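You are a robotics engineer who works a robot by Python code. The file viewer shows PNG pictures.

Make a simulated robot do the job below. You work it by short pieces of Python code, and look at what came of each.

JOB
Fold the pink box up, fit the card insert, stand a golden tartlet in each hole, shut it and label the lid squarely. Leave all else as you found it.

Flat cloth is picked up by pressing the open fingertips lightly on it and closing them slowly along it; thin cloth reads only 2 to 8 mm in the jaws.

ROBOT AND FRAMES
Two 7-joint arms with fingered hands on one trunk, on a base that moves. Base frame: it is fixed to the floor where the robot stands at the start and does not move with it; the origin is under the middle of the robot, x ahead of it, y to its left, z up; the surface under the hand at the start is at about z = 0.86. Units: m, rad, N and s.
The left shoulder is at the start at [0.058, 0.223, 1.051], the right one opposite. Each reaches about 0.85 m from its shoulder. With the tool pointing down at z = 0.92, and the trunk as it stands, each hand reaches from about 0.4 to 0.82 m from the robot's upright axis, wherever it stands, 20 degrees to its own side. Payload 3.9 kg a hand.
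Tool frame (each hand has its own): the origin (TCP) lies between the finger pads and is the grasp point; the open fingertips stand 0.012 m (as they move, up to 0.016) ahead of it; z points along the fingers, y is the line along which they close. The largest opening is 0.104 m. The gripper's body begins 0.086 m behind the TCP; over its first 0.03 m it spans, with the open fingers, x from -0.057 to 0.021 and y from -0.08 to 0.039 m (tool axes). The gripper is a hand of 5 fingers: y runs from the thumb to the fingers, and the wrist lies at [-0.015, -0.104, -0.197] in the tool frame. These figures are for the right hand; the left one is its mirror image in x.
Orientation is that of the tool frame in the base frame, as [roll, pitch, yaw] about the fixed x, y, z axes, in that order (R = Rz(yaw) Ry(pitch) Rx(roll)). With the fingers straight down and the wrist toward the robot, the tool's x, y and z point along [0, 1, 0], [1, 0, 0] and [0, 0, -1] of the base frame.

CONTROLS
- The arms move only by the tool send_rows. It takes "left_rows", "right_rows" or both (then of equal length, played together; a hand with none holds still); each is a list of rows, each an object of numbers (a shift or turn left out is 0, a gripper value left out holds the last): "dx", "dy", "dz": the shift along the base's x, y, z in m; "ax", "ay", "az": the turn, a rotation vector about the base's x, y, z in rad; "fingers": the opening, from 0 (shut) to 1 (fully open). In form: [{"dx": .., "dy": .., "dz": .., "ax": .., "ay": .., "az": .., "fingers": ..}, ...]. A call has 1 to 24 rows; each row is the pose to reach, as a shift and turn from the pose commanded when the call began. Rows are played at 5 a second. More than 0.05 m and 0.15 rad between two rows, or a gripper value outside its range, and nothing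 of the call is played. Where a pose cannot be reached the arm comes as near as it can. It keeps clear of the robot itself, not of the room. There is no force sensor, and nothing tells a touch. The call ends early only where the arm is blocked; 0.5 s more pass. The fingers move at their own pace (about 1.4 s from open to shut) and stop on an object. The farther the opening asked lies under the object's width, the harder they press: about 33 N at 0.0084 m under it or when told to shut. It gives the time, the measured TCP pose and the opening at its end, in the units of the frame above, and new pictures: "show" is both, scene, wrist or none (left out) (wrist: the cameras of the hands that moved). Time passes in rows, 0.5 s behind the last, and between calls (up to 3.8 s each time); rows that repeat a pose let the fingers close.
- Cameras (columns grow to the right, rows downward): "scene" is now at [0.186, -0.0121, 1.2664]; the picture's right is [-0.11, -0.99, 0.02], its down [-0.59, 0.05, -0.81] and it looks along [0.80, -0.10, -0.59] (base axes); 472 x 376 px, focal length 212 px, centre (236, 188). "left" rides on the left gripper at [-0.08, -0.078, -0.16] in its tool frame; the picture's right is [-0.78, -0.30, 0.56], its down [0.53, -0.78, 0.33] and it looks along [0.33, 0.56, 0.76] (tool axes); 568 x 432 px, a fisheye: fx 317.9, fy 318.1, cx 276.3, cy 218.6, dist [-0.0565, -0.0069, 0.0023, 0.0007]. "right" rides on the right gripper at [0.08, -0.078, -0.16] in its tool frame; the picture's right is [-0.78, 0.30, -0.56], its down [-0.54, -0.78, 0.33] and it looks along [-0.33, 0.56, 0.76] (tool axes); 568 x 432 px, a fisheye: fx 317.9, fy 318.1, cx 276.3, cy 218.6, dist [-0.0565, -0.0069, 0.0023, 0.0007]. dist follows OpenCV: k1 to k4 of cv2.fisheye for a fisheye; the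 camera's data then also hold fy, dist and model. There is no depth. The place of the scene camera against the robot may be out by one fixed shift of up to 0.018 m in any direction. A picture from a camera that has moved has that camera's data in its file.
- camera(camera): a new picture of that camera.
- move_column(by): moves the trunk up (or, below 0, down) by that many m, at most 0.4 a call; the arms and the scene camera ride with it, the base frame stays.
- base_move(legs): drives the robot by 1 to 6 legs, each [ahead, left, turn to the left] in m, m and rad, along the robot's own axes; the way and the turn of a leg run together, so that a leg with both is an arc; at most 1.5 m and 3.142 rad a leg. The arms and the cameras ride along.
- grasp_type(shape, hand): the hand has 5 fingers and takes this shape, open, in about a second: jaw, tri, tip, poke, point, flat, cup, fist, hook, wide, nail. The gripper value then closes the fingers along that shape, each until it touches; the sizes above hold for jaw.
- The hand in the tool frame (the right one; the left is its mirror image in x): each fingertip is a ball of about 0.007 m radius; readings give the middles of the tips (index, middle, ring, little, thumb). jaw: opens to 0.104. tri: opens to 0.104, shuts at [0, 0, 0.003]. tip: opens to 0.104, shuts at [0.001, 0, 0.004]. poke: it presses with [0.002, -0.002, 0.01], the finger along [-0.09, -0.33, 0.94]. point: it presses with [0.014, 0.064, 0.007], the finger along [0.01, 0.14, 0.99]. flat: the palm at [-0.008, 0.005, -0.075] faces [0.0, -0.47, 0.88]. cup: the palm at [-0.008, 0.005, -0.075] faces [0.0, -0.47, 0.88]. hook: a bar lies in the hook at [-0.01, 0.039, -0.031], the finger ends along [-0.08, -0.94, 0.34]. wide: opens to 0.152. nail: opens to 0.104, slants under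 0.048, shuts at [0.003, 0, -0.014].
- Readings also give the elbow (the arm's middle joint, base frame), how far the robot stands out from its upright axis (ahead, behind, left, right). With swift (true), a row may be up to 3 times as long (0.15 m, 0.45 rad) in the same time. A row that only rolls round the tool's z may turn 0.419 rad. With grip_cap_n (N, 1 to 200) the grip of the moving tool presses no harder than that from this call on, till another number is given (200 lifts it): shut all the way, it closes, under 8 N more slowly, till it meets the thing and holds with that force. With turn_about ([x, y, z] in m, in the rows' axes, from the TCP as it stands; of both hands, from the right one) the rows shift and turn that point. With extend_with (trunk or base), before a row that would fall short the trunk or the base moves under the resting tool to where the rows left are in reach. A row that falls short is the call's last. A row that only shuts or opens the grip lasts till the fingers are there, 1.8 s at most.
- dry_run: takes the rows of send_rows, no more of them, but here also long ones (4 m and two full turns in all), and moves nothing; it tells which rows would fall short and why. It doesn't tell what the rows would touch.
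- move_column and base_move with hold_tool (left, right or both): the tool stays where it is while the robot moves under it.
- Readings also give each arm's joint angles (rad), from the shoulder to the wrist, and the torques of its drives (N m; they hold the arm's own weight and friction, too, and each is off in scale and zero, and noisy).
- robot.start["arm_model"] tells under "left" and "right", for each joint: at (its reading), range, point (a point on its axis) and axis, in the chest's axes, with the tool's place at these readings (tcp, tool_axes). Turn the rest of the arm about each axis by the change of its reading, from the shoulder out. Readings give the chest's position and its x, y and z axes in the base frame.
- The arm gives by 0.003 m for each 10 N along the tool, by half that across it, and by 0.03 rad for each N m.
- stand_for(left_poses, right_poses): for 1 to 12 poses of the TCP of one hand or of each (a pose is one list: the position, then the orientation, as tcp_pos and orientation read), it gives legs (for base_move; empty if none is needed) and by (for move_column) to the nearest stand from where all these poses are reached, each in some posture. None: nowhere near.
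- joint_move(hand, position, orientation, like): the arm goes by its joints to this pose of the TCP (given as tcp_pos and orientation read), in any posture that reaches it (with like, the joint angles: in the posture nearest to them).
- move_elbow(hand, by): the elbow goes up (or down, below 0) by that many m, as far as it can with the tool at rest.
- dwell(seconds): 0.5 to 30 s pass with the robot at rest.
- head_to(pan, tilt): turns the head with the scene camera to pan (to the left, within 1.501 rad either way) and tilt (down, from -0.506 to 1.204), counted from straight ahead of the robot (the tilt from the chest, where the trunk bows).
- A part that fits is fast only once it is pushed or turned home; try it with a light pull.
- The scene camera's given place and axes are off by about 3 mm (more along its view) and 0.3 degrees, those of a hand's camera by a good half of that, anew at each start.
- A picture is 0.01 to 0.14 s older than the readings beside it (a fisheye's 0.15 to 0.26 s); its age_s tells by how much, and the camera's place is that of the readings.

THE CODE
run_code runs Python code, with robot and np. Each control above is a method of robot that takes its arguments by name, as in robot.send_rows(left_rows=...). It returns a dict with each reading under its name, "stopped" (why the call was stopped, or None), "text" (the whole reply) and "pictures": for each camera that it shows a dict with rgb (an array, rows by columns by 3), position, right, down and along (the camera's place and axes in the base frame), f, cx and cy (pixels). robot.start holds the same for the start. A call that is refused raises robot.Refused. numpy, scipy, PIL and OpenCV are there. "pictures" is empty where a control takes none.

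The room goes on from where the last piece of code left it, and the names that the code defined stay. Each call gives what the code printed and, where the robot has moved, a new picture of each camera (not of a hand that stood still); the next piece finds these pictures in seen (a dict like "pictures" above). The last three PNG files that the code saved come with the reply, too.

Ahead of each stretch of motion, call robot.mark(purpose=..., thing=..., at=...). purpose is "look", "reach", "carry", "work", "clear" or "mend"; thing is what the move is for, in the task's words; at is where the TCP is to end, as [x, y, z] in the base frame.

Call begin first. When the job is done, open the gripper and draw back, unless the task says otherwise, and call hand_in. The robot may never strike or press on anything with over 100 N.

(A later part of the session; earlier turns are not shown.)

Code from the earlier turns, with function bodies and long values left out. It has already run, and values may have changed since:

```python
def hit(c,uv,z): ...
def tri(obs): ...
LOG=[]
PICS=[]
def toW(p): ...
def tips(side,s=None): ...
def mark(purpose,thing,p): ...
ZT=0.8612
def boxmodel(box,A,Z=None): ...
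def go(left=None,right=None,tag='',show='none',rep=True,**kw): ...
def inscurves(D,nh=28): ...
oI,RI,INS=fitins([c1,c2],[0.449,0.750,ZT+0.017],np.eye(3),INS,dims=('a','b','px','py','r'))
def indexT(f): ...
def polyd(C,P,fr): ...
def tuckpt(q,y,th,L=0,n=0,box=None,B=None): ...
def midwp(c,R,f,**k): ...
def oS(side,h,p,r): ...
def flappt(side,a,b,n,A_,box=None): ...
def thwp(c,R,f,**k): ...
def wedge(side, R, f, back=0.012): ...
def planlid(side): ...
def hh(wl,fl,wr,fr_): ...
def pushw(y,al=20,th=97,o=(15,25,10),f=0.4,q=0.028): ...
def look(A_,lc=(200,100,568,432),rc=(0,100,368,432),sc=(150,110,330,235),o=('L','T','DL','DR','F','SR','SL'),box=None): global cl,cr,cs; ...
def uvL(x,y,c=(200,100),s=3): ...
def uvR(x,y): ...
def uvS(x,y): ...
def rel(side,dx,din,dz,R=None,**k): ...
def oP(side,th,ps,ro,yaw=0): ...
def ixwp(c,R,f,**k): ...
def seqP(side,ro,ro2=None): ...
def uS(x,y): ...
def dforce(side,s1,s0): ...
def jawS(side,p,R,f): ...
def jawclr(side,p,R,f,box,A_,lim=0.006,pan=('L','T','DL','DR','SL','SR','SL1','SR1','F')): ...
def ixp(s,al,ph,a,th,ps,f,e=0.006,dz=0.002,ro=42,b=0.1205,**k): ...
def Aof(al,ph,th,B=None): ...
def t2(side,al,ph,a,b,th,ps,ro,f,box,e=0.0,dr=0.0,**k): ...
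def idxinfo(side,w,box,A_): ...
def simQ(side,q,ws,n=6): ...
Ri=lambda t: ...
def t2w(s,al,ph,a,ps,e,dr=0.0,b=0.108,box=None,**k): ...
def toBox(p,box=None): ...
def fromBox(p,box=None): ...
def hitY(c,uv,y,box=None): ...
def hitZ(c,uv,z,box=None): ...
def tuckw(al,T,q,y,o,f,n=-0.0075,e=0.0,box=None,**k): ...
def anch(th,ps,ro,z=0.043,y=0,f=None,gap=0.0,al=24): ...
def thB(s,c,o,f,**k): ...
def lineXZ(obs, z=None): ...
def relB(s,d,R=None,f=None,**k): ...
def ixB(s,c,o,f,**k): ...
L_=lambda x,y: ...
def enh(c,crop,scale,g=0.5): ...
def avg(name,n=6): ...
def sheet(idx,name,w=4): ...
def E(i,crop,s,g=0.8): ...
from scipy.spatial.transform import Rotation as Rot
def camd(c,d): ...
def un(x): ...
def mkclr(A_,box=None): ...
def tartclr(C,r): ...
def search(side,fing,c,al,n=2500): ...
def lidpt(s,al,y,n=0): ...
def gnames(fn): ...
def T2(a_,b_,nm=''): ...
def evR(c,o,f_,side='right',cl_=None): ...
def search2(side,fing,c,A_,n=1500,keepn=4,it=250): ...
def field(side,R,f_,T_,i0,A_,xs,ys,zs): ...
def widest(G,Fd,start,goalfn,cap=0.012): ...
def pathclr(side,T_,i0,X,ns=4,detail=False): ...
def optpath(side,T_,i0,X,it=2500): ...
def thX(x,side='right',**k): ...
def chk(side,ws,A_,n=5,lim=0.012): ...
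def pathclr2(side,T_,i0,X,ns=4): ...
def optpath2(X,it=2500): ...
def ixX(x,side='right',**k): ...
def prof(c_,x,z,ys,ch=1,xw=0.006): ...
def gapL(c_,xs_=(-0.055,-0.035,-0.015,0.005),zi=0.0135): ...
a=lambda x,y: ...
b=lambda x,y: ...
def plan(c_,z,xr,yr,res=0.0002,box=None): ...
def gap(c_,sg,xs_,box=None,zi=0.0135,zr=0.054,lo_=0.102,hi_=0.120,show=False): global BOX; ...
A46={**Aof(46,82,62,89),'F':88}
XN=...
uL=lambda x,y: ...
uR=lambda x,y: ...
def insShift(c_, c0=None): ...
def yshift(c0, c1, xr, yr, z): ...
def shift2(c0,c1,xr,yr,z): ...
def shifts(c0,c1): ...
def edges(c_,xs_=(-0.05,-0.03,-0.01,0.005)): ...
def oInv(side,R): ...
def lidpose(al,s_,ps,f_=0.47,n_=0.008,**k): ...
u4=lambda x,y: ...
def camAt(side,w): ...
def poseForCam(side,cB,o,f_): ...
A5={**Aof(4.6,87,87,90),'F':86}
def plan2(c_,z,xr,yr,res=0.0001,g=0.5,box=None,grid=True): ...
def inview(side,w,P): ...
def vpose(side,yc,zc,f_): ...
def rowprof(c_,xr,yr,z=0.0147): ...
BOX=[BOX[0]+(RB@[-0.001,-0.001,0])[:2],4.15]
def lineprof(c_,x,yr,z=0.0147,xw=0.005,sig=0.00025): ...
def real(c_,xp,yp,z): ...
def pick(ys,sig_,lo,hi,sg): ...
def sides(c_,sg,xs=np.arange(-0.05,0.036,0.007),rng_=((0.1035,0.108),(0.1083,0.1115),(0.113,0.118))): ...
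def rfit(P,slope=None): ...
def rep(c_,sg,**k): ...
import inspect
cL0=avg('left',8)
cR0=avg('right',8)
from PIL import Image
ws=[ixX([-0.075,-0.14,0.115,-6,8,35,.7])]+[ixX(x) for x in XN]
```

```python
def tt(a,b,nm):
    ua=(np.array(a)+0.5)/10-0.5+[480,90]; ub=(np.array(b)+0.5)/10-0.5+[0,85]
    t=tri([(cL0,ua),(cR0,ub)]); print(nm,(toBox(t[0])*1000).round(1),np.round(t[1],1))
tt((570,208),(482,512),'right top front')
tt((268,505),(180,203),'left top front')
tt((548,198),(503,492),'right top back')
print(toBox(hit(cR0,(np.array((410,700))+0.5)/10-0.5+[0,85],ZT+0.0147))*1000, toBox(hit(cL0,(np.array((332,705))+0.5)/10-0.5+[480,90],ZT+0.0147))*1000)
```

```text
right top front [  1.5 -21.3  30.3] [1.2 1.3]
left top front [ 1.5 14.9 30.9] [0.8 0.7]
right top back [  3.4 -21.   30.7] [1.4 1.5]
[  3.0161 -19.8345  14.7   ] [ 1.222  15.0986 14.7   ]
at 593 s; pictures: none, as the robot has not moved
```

```python
ws=[ixX([-0.075,-0.14,0.115,-6,8,35,.7]),ixX(XN[0]+[0.001,0,0,0,0,0,0],v=0.03),ixX(XN[1]+[0.001,0,-0.001,0,0,0,0],v=0.02),ixX(XN[2],v=0.018),ixX([0.002,-0.037,0.031,-14,0,34,.83],v=0.012),ixX([0.002,-0.0325,0.0255,-14,0,34,.83],v=0.005)]
print(chk('right',ws,A46))
mark('mend','card insert',ws[-1]['p'])
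go(right=ws,tag='atTab2')
def gapL(n=5):
    c=avg('left',n); o=sides(c,1); cr_,e=rfit(o['roll']); ci,e2=rfit(o['ins'])
    g=[(np.polyval(cr_,x)-np.polyval(ci,x))*1000 for x in(-0.055,0.011)]
    print('gap front %.2f mid %.2f res %.2f %.2f'%(g[0],g[1],e*1000,e2*1000),' roll',round(np.polyval(cr_,0.011)*1000,2)); return c,g
cL1,g=gapL(); cR1=avg('right',5)
print(toBox(tips('right')[0]))
Image.fromarray(enh(cL1,(400,40,568,220),6,0.5)).save('a.png')
Image.fromarray(enh(cR1,(100,120,400,380),4,0.5)).save('b.png')
```

```text
{'curl-F': (2.4, 4, 0.4), 'curl-T': (3.0, 3, 0.8), 'curl-SR': (7.8, 4, 1.0), 'curl-SR1': (2.8, 5, 0.6), 'body-T': (9.3, 4, 1.0), 'curl-DR': (7.9, 4, 1.0), 'th-F': (7.9, 4, 1.0)}
atTab2 rows 19 t 597.5
right tcp [0.0794 0.1996 0.8901] meas-cmd mm [0.4 0.3 0.1] rot deg [ 0.1  0.2 -0.1] w 0.0898 q [0.449, 0.611, -0.902, 1.89, 0.293, -0.934, 1.436] elbow [-0.24 -0.14  1.03]
   tips [[0.1293, 0.1937, 0.886], [0.0687, 0.1669, 0.9247], [0.0638, 0.1503, 0.9214], [0.0609, 0.1361, 0.9215], [0.029, 0.2102, 0.8877]]
gap front 5.79 mid 6.76 res 0.02 0.02  roll 112.33
[ 0.0029 -0.0319  0.0248]
at 598 s; pictures: scene, right, a.png, b.png
```

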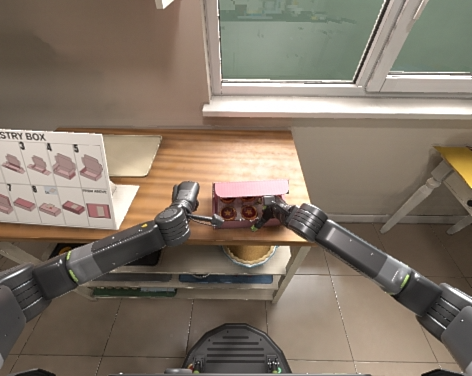

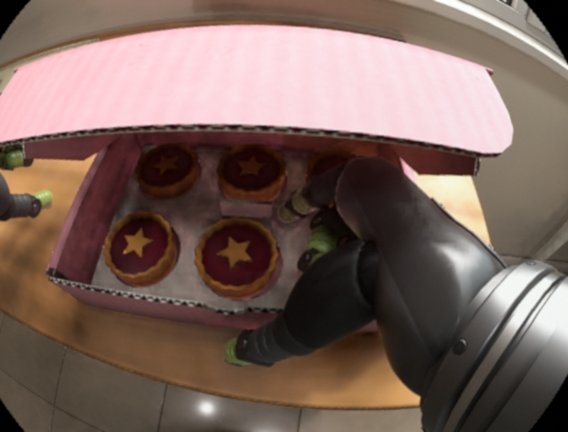

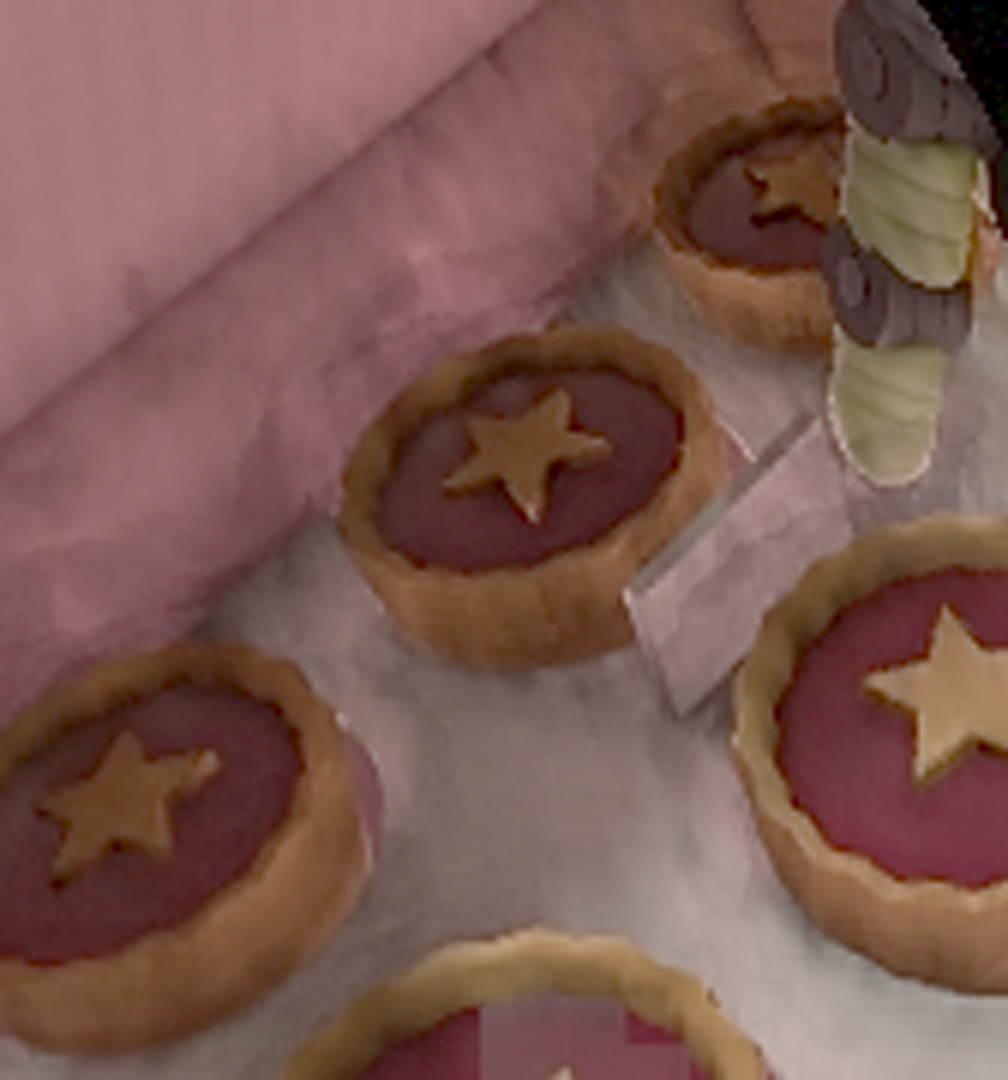

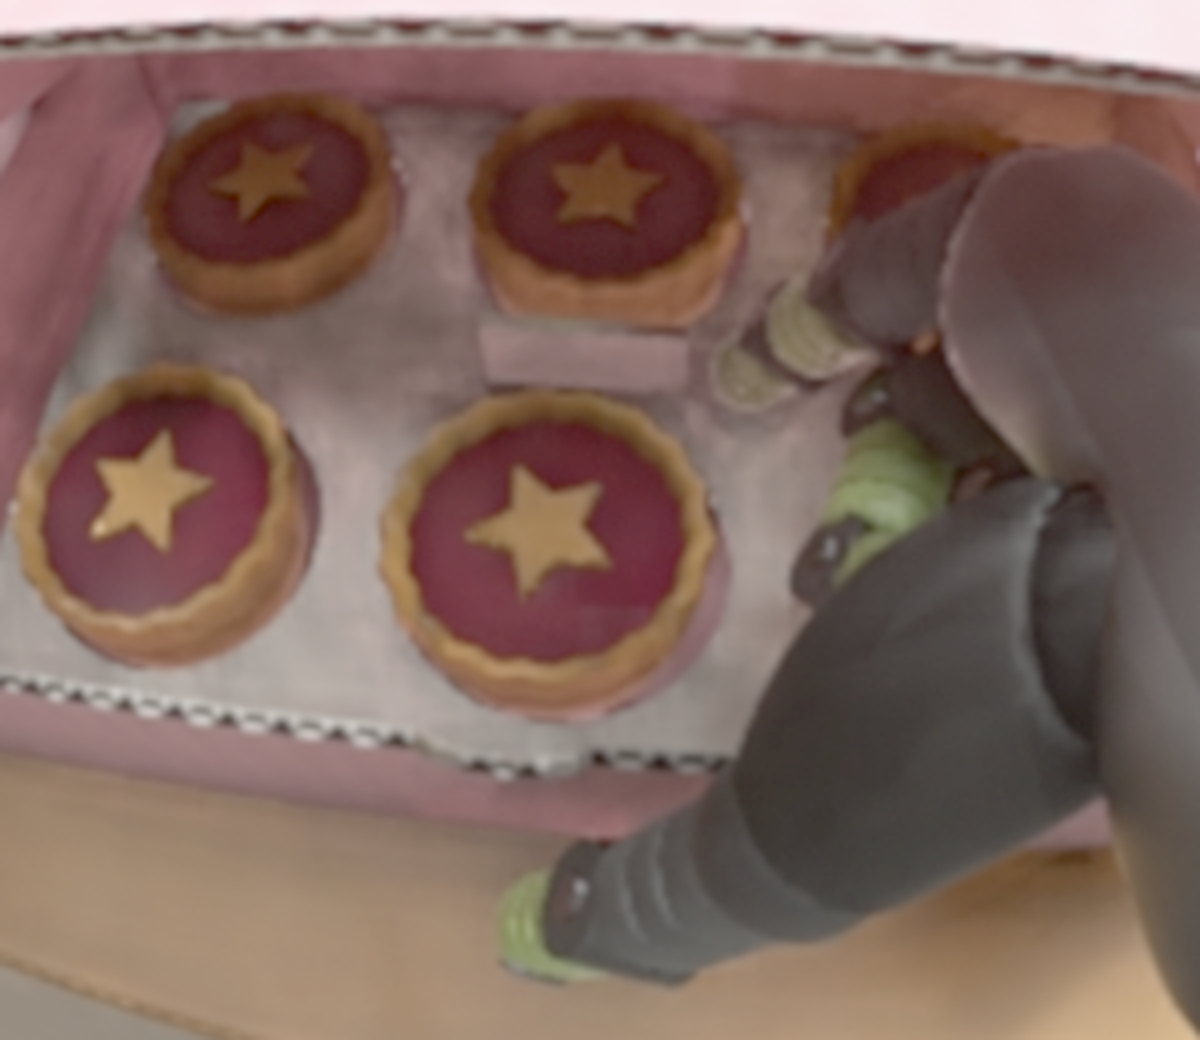

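```python
def t2(a,b,nm):
    ua=(np.array(a)+0.5)/6-0.5+[400,40]; ub=(np.array(b)+0.5)/4-0.5+[100,120]
    t=tri([(cL1,ua),(cR1,ub)]); print(nm,(toBox(t[0])*1000).round(1),np.round(t[1],1))
t2((885,436),(748,374),'ball')
t2((820,422),(688,338),'tab right top')
t2((640,600),(482,334),'tab left top')
Image.fromarray(enh(cR1,(250,185,320,235),14,0.5)).save('b.png')
```

```text
ball [  1.1 -30.5  21.5] [1.6 1.7]
tab right top [  1.8 -19.7  29.7] [1.5 1.5]
tab left top [ 0.8 16.2 30.2] [3.2 2.8]
at 598 s; pictures: b.png
```

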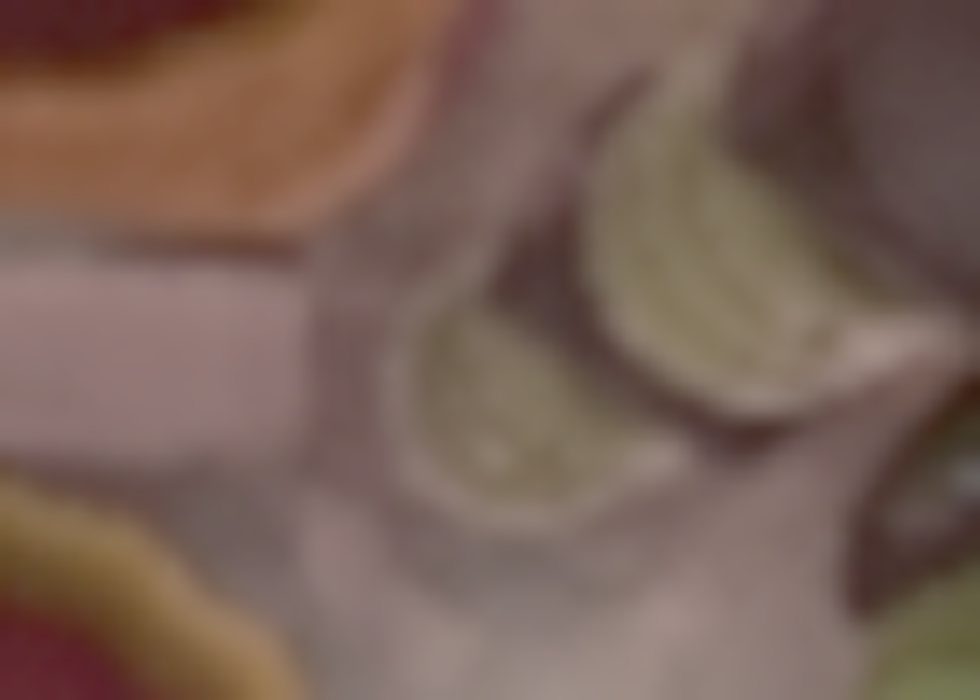

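```python
xc=np.array([0.0032,-0.0292,0.0265,-14,0,34,.83])
mark('mend','card insert',ixX(xc+[0,0.0025,0,0,0,0,0])['p'])
go(right=[ixX(xc,n=3)],tag='nudgeB0',rep=False)
cL2,g=gapL(); cR2=avg('right',5)
print(toBox(tips('right')[0]))
Image.fromarray(enh(cR2,(250,185,320,235),14,0.5)).save('b.png')
Image.fromarray(enh(cL2,(500,70,568,150),10,0.5)).save('a.png')
```

```text
gap front 5.84 mid 6.75 res 0.02 0.03  roll 112.39
[ 0.0029 -0.0291  0.0254]
at 598 s; pictures: scene, right, b.png, a.png
```

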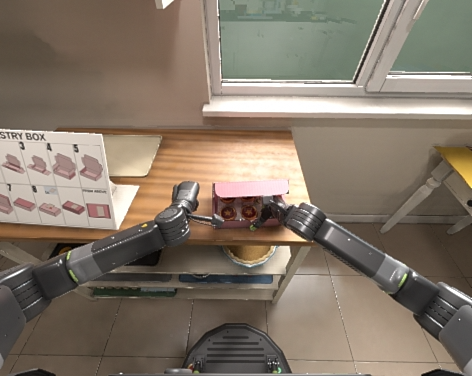

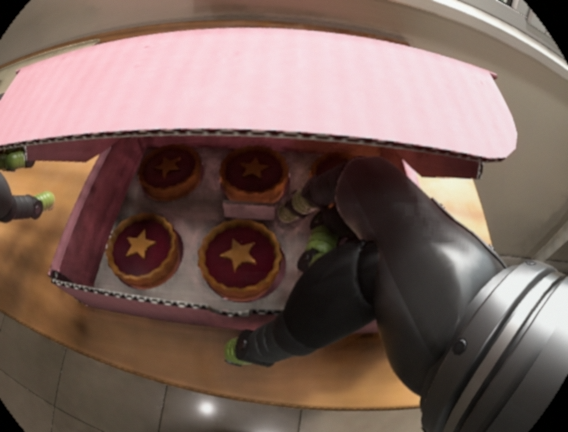

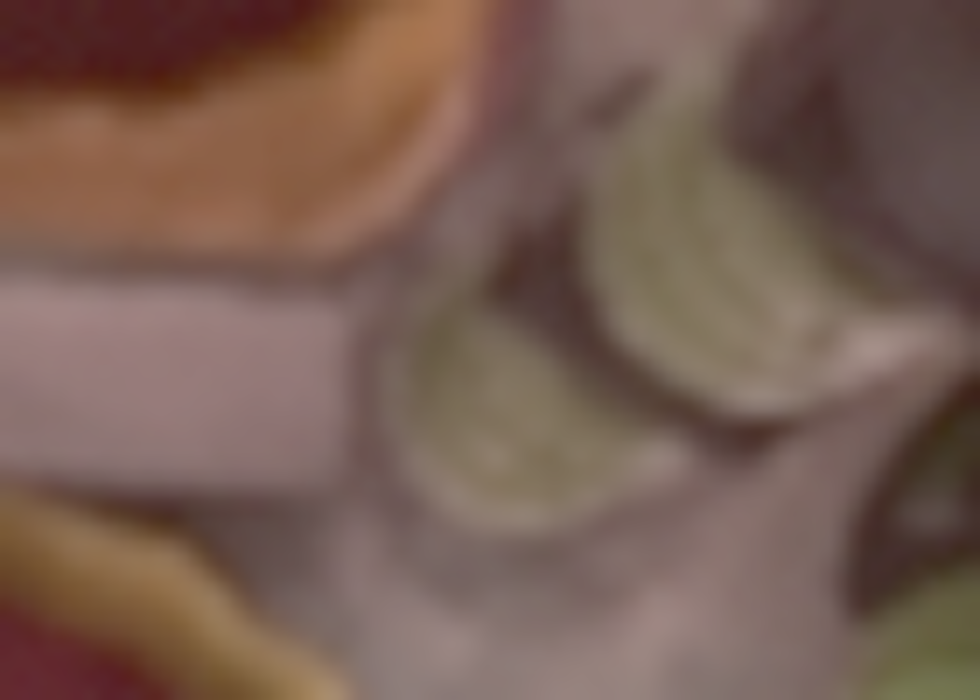

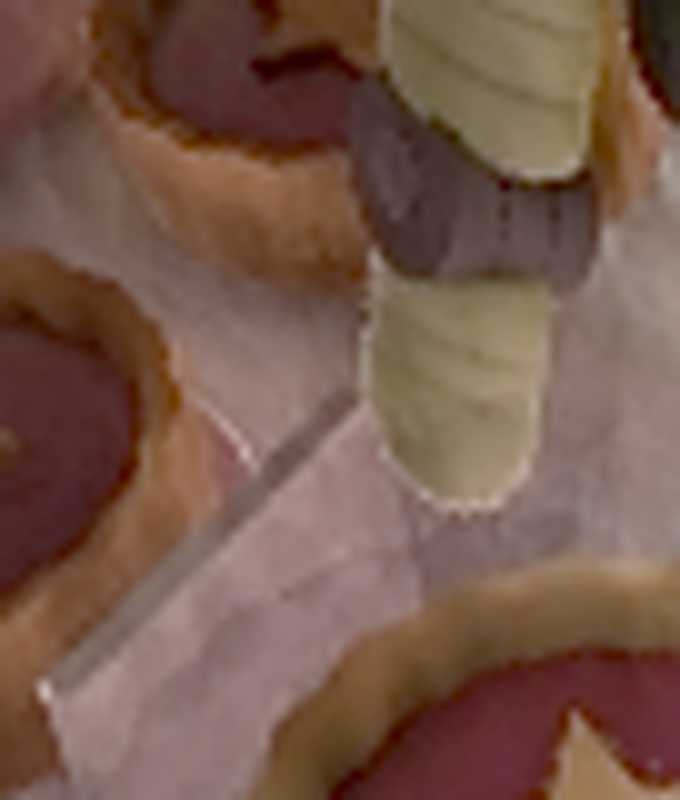

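```python
steps=[0.0015,0.0006,0.0005,0.0005,0.0004,0.0004]
for i,d in enumerate(steps):
    xc[1]+=d
    go(right=[ixX(xc,n=2)],tag='nudgeB%d'%(i+1),rep=False)
    print('cmd y',round(xc[1]*1000,1),end=' ')
    cL2,g=gapL()
    if g[1]<6.0: break
cR2=avg('right',5)
Image.fromarray(enh(cR2,(250,185,320,235),14,0.5)).save('b.png')
```

```text
cmd y -27.7 gap front 5.80 mid 6.77 res 0.02 0.02  roll 112.36
cmd y -27.1 gap front 5.81 mid 6.70 res 0.02 0.02  roll 112.35
cmd y -26.6 gap front 5.60 mid 6.37 res 0.02 0.05  roll 112.4
cmd y -26.1 gap front 4.65 mid 5.79 res 0.02 0.03  roll 112.4
at 601 s; pictures: scene, b.png
```

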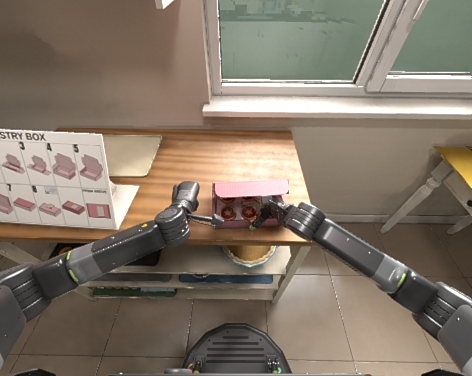

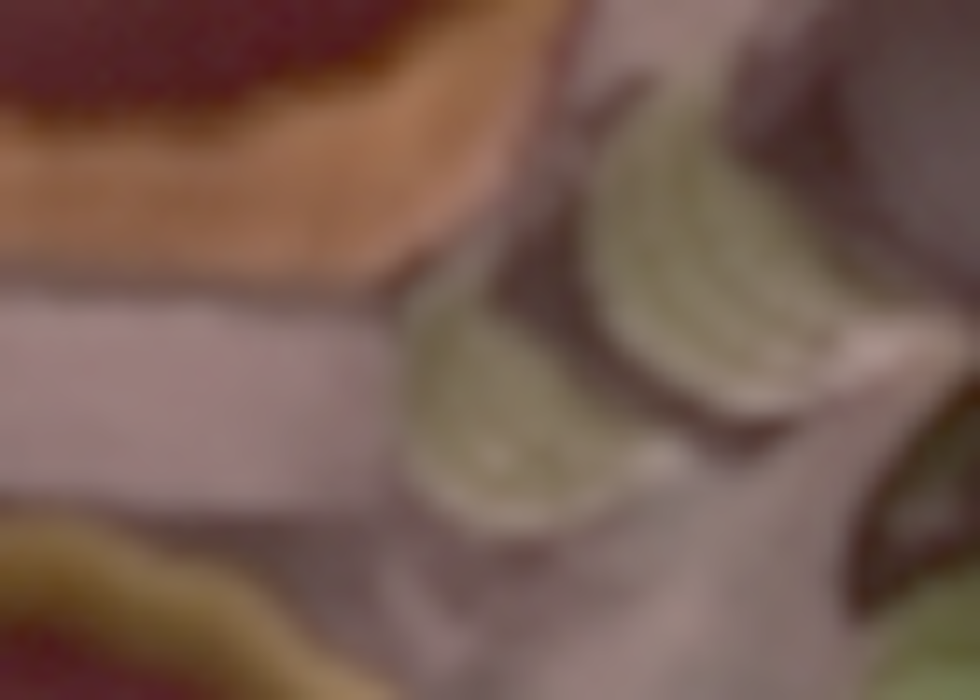

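```python
Az=dict(A5); Az['L']=90; Az['T']=90; Az['DL']=90;Az['DR']=90; Az['F']=90
P,fr=boxmodel(BOX,Az)
for k in('T','DL','DR','F','L'): print(k,(np.array([toBox(p) for p in P[k]])*1000).round(1).tolist())
im=plan(cR2,0.0147,(-0.10,0.09),(-0.06,0.13),0.0002)
Image.fromarray((255*(im/255.)**0.55).astype(np.uint8)).save('a.png')
im=plan(cL2,0.0147,(-0.10,0.09),(-0.06,0.13),0.0002)
Image.fromarray((255*(im/255.)**0.55).astype(np.uint8)).save('b.png')
```

```text
T [[-76.3, -104.5, 54.5], [-76.3, -104.5, 24.5], [-76.3, -98.0, 14.5], [-76.3, -85.0, 9.5], [-76.3, 85.0, 9.5], [-76.3, 98.0, 14.5], [-76.3, 104.5, 24.5], [-76.3, 104.5, 54.5]]
DL [[77.2, 108.2, 54.5], [70.2, 108.2, 39.5], [58.2, 108.2, 30.5], [33.2, 108.2, 17.5], [11.2, 108.2, 10.3], [-50.8, 108.2, 10.3], [-66.8, 108.2, 52.5]]
DR [[77.2, -108.2, 54.5], [70.2, -108.2, 39.5], [58.2, -108.2, 30.5], [33.2, -108.2, 17.5], [11.2, -108.2, 10.3], [-50.8, -108.2, 10.3], [-66.8, -108.2, 52.5]]
F [[-78.2, -117.0, 1.0], [-78.2, -117.0, 54.5], [-78.2, 117.0, 54.5], [-78.2, 117.0, 1.0]]
L [[78.2, -108.2, 54.5], [-76.3, -108.2, 54.5], [-76.3, 108.2, 54.5], [78.2, 108.2, 54.5]]
at 601 s; pictures: a.png, b.png
```

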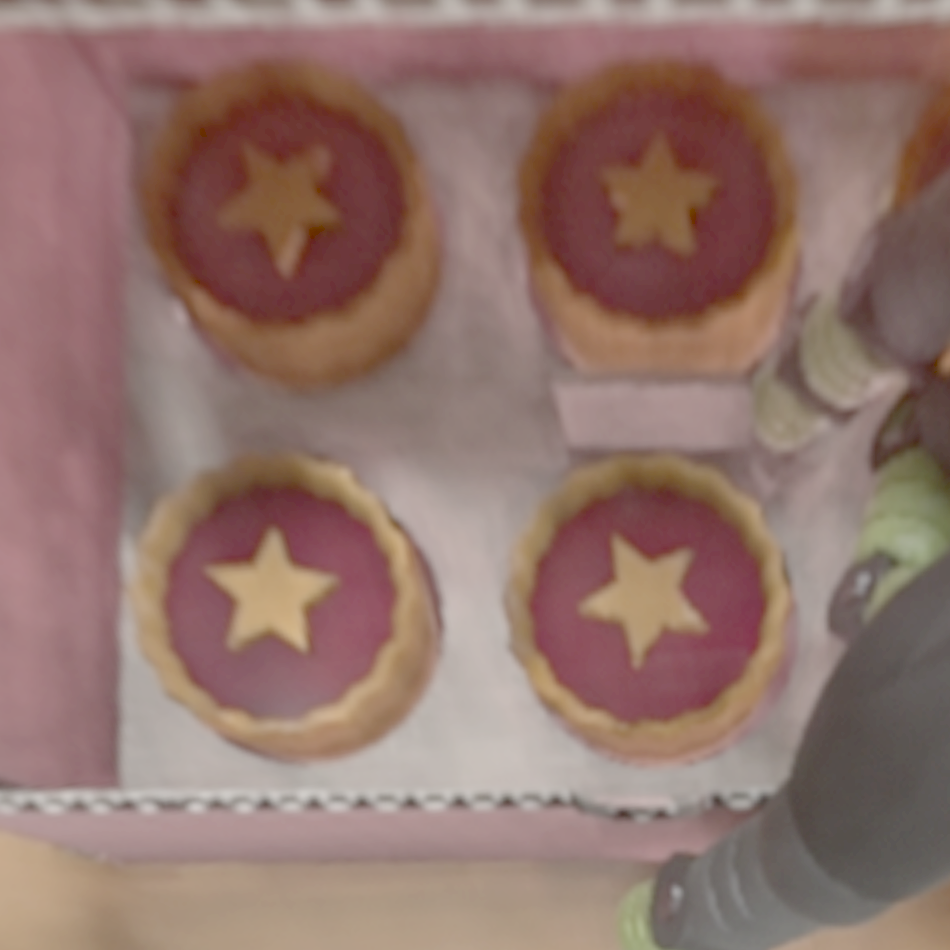

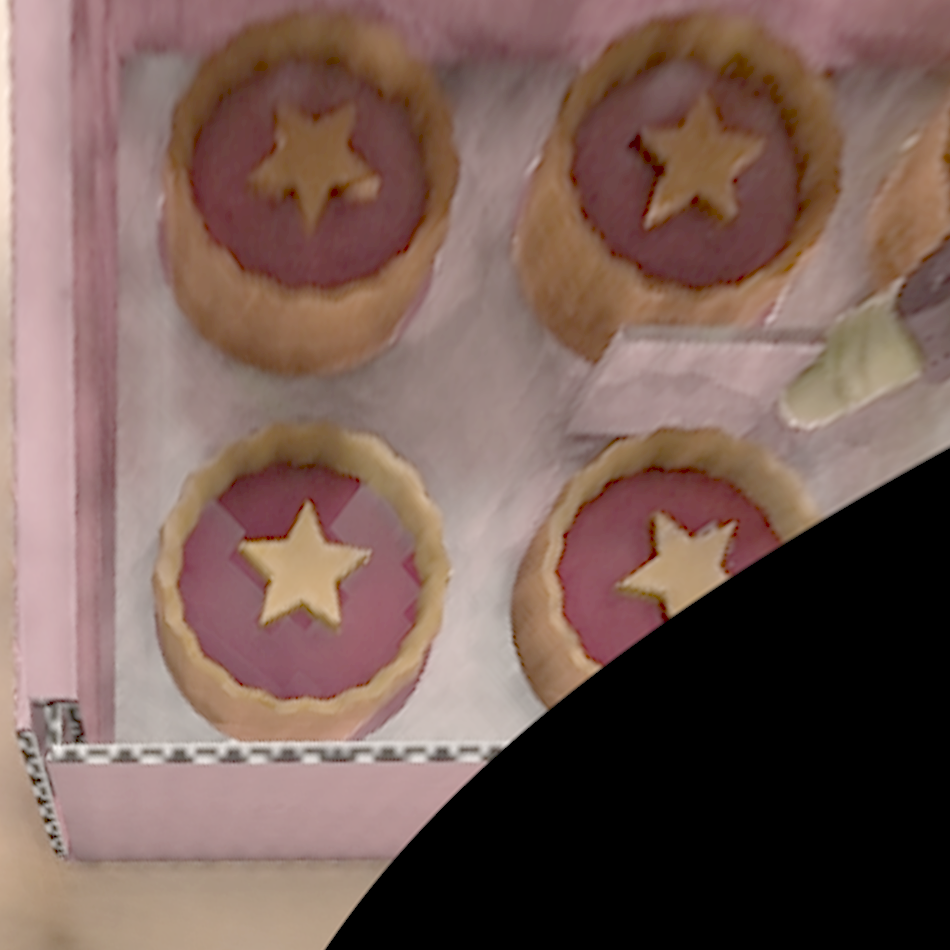

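```python
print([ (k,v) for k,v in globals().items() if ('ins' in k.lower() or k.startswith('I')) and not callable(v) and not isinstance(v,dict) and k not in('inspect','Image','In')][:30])
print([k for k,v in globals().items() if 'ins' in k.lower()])
print(len(PICS)); print([(i,p[0],p[1]) if isinstance(p,(list,tuple)) else i for i,p in enumerate(PICS)][-5:] if not isinstance(PICS[0],dict) else PICS[0].keys())
print([(i,l[0]) for i,l in enumerate(LOG)][100:210])
```

```text
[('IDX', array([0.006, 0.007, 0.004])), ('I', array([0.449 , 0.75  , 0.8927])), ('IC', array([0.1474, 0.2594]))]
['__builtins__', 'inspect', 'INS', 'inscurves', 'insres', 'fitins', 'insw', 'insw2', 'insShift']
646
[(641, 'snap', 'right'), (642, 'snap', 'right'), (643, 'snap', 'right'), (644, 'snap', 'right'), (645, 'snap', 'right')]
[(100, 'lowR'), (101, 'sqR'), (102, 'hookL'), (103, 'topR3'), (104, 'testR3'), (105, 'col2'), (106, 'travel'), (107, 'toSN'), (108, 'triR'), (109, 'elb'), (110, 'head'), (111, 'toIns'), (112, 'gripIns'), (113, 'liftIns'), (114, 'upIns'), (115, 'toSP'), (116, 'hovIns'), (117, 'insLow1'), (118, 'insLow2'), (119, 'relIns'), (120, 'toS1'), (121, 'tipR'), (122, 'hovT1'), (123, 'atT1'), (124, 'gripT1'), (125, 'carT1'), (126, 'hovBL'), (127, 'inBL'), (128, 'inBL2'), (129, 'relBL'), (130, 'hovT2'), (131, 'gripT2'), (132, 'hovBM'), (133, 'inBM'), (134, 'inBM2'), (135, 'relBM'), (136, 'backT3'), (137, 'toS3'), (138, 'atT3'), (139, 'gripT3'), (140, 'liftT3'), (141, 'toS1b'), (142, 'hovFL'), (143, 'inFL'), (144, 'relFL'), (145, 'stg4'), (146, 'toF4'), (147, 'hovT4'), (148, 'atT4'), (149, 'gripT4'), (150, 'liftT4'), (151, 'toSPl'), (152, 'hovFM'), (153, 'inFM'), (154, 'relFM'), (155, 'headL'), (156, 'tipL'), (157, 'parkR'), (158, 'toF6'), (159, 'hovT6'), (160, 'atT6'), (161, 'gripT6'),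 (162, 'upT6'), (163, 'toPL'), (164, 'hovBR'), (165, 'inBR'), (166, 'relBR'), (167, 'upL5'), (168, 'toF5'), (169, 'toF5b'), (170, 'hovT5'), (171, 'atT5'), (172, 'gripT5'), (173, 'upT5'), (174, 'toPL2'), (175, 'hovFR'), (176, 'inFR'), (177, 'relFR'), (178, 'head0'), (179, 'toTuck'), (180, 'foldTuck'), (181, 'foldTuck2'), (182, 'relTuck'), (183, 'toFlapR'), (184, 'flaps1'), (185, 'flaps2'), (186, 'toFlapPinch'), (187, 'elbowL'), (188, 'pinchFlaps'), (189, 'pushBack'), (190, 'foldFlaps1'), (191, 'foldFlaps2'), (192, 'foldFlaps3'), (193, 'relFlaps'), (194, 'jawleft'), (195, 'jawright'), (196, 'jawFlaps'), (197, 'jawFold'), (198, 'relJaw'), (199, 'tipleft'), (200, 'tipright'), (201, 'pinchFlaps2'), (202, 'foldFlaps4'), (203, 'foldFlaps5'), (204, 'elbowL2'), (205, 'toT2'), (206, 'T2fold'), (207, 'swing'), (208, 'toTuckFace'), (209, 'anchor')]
at 601 s; pictures: none, as the robot has not moved
```

```python
print(INS); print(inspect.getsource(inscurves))
print([(i,p[0],p[1],p[2]) for i,p in enumerate(PICS) if p[1] in('hovIns','insLow1','insLow2','relIns','toIns','gripIns')])
print([(i,p[0],p[1],p[2]) for i,p in enumerate(PICS) if isinstance(p[0],float) and False])
print(PICS[-1][:3],type(PICS[-1][3]), len(PICS[-1]))
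print([ (i,p[0],p[1],p[2]) for i,p in enumerate(PICS)][255:300])
```

```text
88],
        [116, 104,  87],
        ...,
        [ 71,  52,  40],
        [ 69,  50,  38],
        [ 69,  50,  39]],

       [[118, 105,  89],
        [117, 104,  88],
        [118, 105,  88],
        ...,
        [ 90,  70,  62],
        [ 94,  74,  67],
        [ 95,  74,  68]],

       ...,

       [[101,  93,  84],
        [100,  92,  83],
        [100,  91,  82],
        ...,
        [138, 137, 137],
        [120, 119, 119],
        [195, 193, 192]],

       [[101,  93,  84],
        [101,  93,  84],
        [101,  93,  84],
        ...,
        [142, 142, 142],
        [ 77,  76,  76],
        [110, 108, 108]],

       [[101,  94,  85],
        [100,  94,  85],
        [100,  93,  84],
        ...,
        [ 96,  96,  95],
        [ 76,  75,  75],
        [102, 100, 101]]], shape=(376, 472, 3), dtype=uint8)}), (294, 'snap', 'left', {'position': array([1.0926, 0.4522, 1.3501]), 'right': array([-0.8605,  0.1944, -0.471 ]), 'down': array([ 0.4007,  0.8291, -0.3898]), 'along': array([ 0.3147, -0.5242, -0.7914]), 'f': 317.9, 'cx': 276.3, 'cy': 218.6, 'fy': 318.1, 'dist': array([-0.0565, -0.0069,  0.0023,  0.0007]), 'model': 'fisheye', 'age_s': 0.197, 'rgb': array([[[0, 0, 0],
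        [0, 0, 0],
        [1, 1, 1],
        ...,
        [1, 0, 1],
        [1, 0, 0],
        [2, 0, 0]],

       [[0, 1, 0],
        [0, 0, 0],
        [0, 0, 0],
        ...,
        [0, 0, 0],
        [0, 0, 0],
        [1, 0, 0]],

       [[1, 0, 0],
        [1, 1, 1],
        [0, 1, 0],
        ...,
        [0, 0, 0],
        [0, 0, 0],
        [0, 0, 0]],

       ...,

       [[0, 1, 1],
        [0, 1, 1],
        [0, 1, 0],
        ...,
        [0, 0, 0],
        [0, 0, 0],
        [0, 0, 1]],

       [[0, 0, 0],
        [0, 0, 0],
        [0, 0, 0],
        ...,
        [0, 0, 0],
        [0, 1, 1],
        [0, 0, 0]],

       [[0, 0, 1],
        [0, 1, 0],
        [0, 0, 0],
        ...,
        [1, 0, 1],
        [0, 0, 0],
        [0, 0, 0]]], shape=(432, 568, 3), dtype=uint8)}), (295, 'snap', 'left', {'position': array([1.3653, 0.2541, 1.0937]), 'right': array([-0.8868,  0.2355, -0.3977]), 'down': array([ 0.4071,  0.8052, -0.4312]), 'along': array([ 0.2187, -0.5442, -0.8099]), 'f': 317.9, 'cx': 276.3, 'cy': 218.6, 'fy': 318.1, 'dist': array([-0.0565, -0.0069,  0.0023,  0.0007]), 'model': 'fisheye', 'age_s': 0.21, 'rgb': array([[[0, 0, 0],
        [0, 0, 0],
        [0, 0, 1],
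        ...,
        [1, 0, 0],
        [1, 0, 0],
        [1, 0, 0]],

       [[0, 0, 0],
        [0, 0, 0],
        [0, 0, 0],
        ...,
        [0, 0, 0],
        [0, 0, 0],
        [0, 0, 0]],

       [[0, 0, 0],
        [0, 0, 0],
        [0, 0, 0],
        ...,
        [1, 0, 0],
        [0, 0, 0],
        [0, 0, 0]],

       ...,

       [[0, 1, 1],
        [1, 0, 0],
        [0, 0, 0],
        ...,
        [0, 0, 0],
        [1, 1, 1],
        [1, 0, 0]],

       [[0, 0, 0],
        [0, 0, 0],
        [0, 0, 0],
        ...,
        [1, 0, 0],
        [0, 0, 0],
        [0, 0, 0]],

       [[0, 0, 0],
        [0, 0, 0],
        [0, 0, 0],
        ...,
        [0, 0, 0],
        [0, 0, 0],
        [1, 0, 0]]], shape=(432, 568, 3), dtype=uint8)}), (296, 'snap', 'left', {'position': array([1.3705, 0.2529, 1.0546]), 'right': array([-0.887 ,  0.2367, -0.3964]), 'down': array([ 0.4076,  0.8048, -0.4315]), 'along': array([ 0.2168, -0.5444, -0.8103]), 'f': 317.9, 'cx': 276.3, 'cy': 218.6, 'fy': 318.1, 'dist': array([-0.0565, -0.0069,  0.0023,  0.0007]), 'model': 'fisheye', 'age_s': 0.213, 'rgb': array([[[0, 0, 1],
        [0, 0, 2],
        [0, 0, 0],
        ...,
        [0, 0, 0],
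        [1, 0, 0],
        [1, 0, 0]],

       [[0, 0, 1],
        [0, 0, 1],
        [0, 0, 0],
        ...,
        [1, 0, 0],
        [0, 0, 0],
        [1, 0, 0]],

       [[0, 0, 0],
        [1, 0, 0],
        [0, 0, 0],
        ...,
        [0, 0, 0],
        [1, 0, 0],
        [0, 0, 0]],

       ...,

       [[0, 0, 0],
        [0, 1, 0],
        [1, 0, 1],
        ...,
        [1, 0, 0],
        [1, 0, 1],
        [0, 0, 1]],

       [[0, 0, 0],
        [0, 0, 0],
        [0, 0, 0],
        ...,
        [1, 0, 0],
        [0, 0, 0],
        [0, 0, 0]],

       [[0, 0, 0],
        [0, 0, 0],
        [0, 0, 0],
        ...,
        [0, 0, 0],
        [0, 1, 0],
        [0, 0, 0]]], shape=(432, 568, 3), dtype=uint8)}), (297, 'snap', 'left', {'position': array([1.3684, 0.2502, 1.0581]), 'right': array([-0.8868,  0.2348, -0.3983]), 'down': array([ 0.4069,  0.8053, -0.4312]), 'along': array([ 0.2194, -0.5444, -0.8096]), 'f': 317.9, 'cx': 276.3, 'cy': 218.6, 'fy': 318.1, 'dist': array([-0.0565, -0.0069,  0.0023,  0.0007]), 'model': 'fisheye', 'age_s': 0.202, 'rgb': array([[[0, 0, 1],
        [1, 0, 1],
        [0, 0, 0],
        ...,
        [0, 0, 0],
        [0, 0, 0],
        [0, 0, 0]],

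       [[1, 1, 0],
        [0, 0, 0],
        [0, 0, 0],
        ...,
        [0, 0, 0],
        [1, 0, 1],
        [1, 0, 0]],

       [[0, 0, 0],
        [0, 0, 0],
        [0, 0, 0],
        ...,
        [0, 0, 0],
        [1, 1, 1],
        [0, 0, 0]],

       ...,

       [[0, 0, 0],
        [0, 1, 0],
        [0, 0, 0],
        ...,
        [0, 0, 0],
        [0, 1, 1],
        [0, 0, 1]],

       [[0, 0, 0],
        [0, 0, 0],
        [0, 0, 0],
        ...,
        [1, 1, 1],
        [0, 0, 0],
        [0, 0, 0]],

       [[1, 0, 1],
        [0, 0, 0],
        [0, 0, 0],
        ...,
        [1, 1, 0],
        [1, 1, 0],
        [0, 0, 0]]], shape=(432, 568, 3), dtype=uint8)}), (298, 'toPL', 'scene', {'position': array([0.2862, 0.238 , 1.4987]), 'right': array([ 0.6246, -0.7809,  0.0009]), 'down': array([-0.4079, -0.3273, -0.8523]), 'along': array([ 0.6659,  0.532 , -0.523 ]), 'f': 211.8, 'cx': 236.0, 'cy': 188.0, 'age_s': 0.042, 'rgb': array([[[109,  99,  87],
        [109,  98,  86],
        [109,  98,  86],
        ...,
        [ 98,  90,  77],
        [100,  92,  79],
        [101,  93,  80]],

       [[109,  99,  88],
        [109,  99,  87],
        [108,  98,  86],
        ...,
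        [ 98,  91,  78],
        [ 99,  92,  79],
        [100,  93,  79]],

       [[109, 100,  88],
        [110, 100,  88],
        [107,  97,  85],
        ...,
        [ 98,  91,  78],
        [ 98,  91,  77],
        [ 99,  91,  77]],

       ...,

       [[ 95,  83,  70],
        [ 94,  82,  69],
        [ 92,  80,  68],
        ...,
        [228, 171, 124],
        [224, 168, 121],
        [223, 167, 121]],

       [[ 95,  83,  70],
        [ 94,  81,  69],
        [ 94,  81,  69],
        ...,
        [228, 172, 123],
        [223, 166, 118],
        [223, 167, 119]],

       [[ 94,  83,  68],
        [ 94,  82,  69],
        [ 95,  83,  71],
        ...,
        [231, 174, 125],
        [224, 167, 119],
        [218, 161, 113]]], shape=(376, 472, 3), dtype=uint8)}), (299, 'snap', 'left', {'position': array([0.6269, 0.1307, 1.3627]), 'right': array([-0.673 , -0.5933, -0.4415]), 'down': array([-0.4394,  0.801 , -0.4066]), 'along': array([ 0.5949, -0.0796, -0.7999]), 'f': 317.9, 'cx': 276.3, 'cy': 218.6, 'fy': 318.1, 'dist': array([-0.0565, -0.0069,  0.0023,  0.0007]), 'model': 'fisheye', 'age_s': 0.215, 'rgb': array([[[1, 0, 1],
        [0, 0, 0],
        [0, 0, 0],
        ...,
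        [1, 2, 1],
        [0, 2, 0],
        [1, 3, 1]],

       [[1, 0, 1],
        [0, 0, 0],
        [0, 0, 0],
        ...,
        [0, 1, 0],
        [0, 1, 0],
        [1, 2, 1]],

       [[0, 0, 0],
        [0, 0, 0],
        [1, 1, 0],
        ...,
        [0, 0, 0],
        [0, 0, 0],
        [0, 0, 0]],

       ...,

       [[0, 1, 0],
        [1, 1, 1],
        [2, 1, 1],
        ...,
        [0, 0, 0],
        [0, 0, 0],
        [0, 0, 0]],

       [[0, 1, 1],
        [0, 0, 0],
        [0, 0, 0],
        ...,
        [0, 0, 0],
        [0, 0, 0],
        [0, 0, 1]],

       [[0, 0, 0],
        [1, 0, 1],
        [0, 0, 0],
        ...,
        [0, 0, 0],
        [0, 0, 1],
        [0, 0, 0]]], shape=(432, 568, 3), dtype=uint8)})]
at 601 s; pictures: none, as the robot has not moved
```

```python
print(INS); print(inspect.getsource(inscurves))
print([(p[0],p[1],p[2]) for p in PICS[185:235]])
```

```text
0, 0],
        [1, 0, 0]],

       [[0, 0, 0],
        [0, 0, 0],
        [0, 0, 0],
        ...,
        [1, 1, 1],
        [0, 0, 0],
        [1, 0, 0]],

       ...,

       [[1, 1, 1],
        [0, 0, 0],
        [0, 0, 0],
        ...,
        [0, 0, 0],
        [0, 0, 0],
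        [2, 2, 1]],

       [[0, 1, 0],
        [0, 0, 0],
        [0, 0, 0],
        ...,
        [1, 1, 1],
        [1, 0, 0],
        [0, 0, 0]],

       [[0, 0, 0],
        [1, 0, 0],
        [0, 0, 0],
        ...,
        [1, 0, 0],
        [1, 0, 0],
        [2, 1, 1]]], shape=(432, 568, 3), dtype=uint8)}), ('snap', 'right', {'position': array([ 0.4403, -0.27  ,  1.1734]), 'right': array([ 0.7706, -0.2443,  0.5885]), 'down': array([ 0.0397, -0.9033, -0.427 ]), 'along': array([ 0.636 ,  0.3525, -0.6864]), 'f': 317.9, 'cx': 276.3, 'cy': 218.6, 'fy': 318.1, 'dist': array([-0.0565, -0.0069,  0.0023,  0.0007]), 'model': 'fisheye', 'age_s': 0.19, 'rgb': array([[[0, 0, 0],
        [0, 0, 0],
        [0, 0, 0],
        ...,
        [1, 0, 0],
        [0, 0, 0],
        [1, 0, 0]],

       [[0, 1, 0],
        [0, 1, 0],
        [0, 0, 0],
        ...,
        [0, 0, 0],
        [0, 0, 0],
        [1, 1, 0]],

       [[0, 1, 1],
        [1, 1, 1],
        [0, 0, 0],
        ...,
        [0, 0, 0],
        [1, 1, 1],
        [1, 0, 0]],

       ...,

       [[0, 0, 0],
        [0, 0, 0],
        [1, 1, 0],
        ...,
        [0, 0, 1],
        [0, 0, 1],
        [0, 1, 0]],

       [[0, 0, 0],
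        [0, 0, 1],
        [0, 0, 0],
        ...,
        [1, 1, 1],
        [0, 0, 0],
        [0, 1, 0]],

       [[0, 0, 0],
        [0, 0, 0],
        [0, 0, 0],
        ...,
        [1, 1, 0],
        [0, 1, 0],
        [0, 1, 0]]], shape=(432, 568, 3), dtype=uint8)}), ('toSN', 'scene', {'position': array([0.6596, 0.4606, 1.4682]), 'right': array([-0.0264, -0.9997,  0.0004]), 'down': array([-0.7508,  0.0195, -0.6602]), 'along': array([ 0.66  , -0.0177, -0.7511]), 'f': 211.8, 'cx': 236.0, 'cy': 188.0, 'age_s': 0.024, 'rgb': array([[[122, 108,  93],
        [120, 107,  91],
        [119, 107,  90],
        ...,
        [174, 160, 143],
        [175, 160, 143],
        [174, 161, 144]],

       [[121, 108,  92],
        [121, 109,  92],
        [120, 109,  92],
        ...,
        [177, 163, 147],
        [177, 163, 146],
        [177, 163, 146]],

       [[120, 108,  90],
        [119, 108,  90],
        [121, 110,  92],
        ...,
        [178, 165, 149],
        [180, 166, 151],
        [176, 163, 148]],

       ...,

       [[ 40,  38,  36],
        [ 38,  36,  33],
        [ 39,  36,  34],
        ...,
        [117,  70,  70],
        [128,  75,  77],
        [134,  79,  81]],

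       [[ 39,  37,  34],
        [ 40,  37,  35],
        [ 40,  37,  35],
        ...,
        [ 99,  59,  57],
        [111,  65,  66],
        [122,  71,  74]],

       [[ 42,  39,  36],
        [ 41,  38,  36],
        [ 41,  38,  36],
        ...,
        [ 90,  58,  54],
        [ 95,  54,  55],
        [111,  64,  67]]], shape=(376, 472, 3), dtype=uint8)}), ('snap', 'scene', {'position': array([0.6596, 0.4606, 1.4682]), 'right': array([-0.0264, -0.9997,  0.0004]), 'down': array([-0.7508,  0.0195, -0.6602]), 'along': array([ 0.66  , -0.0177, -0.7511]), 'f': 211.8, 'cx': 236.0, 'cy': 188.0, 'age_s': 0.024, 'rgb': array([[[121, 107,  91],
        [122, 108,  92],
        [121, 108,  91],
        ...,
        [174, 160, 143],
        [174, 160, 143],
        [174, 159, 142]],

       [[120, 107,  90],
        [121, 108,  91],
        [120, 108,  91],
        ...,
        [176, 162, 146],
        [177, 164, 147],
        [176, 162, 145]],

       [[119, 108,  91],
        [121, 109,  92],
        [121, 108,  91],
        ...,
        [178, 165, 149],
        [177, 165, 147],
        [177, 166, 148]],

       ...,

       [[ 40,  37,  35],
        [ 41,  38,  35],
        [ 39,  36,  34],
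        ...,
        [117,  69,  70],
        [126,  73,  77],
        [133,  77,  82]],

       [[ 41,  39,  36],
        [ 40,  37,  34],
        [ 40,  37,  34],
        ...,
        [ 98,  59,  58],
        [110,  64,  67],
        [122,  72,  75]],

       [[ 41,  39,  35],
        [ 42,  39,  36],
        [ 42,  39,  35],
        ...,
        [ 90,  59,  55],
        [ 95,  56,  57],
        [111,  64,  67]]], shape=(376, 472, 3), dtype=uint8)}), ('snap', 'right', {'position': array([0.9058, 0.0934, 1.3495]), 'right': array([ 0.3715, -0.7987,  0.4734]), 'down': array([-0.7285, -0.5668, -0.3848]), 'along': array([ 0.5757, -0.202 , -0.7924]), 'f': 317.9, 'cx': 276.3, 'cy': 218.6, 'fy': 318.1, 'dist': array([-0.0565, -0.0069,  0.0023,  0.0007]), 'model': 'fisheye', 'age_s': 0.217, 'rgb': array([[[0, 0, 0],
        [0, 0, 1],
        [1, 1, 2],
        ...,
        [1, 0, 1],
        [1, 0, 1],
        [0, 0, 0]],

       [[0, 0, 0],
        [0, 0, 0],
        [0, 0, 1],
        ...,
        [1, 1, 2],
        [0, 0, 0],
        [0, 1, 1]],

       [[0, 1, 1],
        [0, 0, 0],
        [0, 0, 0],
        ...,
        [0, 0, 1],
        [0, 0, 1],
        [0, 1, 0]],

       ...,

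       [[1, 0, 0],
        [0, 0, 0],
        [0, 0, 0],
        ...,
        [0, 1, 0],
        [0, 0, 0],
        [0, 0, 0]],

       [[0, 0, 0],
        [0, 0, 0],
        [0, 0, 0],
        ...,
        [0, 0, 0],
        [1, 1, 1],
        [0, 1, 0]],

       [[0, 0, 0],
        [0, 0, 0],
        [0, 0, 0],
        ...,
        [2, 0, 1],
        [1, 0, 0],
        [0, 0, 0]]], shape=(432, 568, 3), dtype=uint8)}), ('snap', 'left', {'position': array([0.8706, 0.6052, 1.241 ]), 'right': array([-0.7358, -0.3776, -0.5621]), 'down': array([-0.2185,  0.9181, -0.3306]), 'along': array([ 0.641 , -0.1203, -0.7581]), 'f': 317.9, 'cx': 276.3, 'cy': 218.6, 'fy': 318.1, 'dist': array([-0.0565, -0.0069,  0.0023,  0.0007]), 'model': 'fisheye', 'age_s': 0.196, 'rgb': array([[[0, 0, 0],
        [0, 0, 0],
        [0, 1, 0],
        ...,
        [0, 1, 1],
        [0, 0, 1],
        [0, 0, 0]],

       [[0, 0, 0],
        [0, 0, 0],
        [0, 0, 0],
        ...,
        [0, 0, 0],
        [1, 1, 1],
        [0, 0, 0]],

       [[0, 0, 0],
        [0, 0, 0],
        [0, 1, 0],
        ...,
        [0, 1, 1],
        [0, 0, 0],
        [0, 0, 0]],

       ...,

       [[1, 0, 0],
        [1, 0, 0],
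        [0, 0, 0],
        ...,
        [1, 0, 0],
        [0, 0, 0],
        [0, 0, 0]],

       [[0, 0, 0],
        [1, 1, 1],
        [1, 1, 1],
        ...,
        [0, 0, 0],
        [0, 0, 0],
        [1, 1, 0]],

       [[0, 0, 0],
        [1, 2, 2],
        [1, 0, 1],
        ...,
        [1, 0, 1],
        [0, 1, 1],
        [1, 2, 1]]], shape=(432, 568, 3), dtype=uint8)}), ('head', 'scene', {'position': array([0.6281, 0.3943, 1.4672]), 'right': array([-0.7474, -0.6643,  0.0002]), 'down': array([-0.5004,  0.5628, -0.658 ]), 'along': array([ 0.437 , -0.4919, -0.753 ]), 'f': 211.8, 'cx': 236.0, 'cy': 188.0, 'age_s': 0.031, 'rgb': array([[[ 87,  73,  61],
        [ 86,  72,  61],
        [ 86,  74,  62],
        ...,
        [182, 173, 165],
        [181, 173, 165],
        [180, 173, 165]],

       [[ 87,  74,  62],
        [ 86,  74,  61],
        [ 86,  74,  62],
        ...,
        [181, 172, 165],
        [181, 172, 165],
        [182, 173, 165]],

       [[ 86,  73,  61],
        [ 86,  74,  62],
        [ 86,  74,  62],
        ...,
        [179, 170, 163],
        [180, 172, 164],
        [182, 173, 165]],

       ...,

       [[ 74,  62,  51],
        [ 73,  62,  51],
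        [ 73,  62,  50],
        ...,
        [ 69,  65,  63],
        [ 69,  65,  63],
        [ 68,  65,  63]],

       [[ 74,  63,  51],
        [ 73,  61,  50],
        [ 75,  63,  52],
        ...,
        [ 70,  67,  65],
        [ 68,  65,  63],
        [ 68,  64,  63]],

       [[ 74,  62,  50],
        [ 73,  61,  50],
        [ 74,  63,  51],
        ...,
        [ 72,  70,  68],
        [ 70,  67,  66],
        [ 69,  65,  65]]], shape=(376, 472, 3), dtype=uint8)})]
at 601 s; pictures: none, as the robot has not moved
```

```python
cprev=cL2
for i,d in enumerate([0.0004,0.0003,0.0003]):
    xc[1]+=d; xc[0]+=0.0004
    go(right=[ixX(xc,n=2)],tag='nudgeC%d'%(i+1),rep=False)
    print('cmd',(xc[:3]*1000).round(1),end=' ')
    cL3,g=gapL(6)
    if g[1]<5.3: break
print(shifts(cL0,cL3))
cR3=avg('right',5)
Image.fromarray(enh(cR3,(250,185,320,235),14,0.5)).save('b.png')
```

```text
cmd [  3.6 -25.7  26.5] gap front 3.71 mid 4.82 res 0.02 0.06  roll 112.36
{'edgeF': (0.9, 0.69), 'edgeB': (0.6, 0.902), 'tab': (0.5, 0.9, 0.97), 'wallTop': (-1.1, 0.909), 'corner': (0.3, -1.0, 0.92), 'sFL': (0.2, -1.0, 0.97), 'sFM': (0.4, -0.8, 0.99)}
at 601 s; pictures: scene, b.png
```

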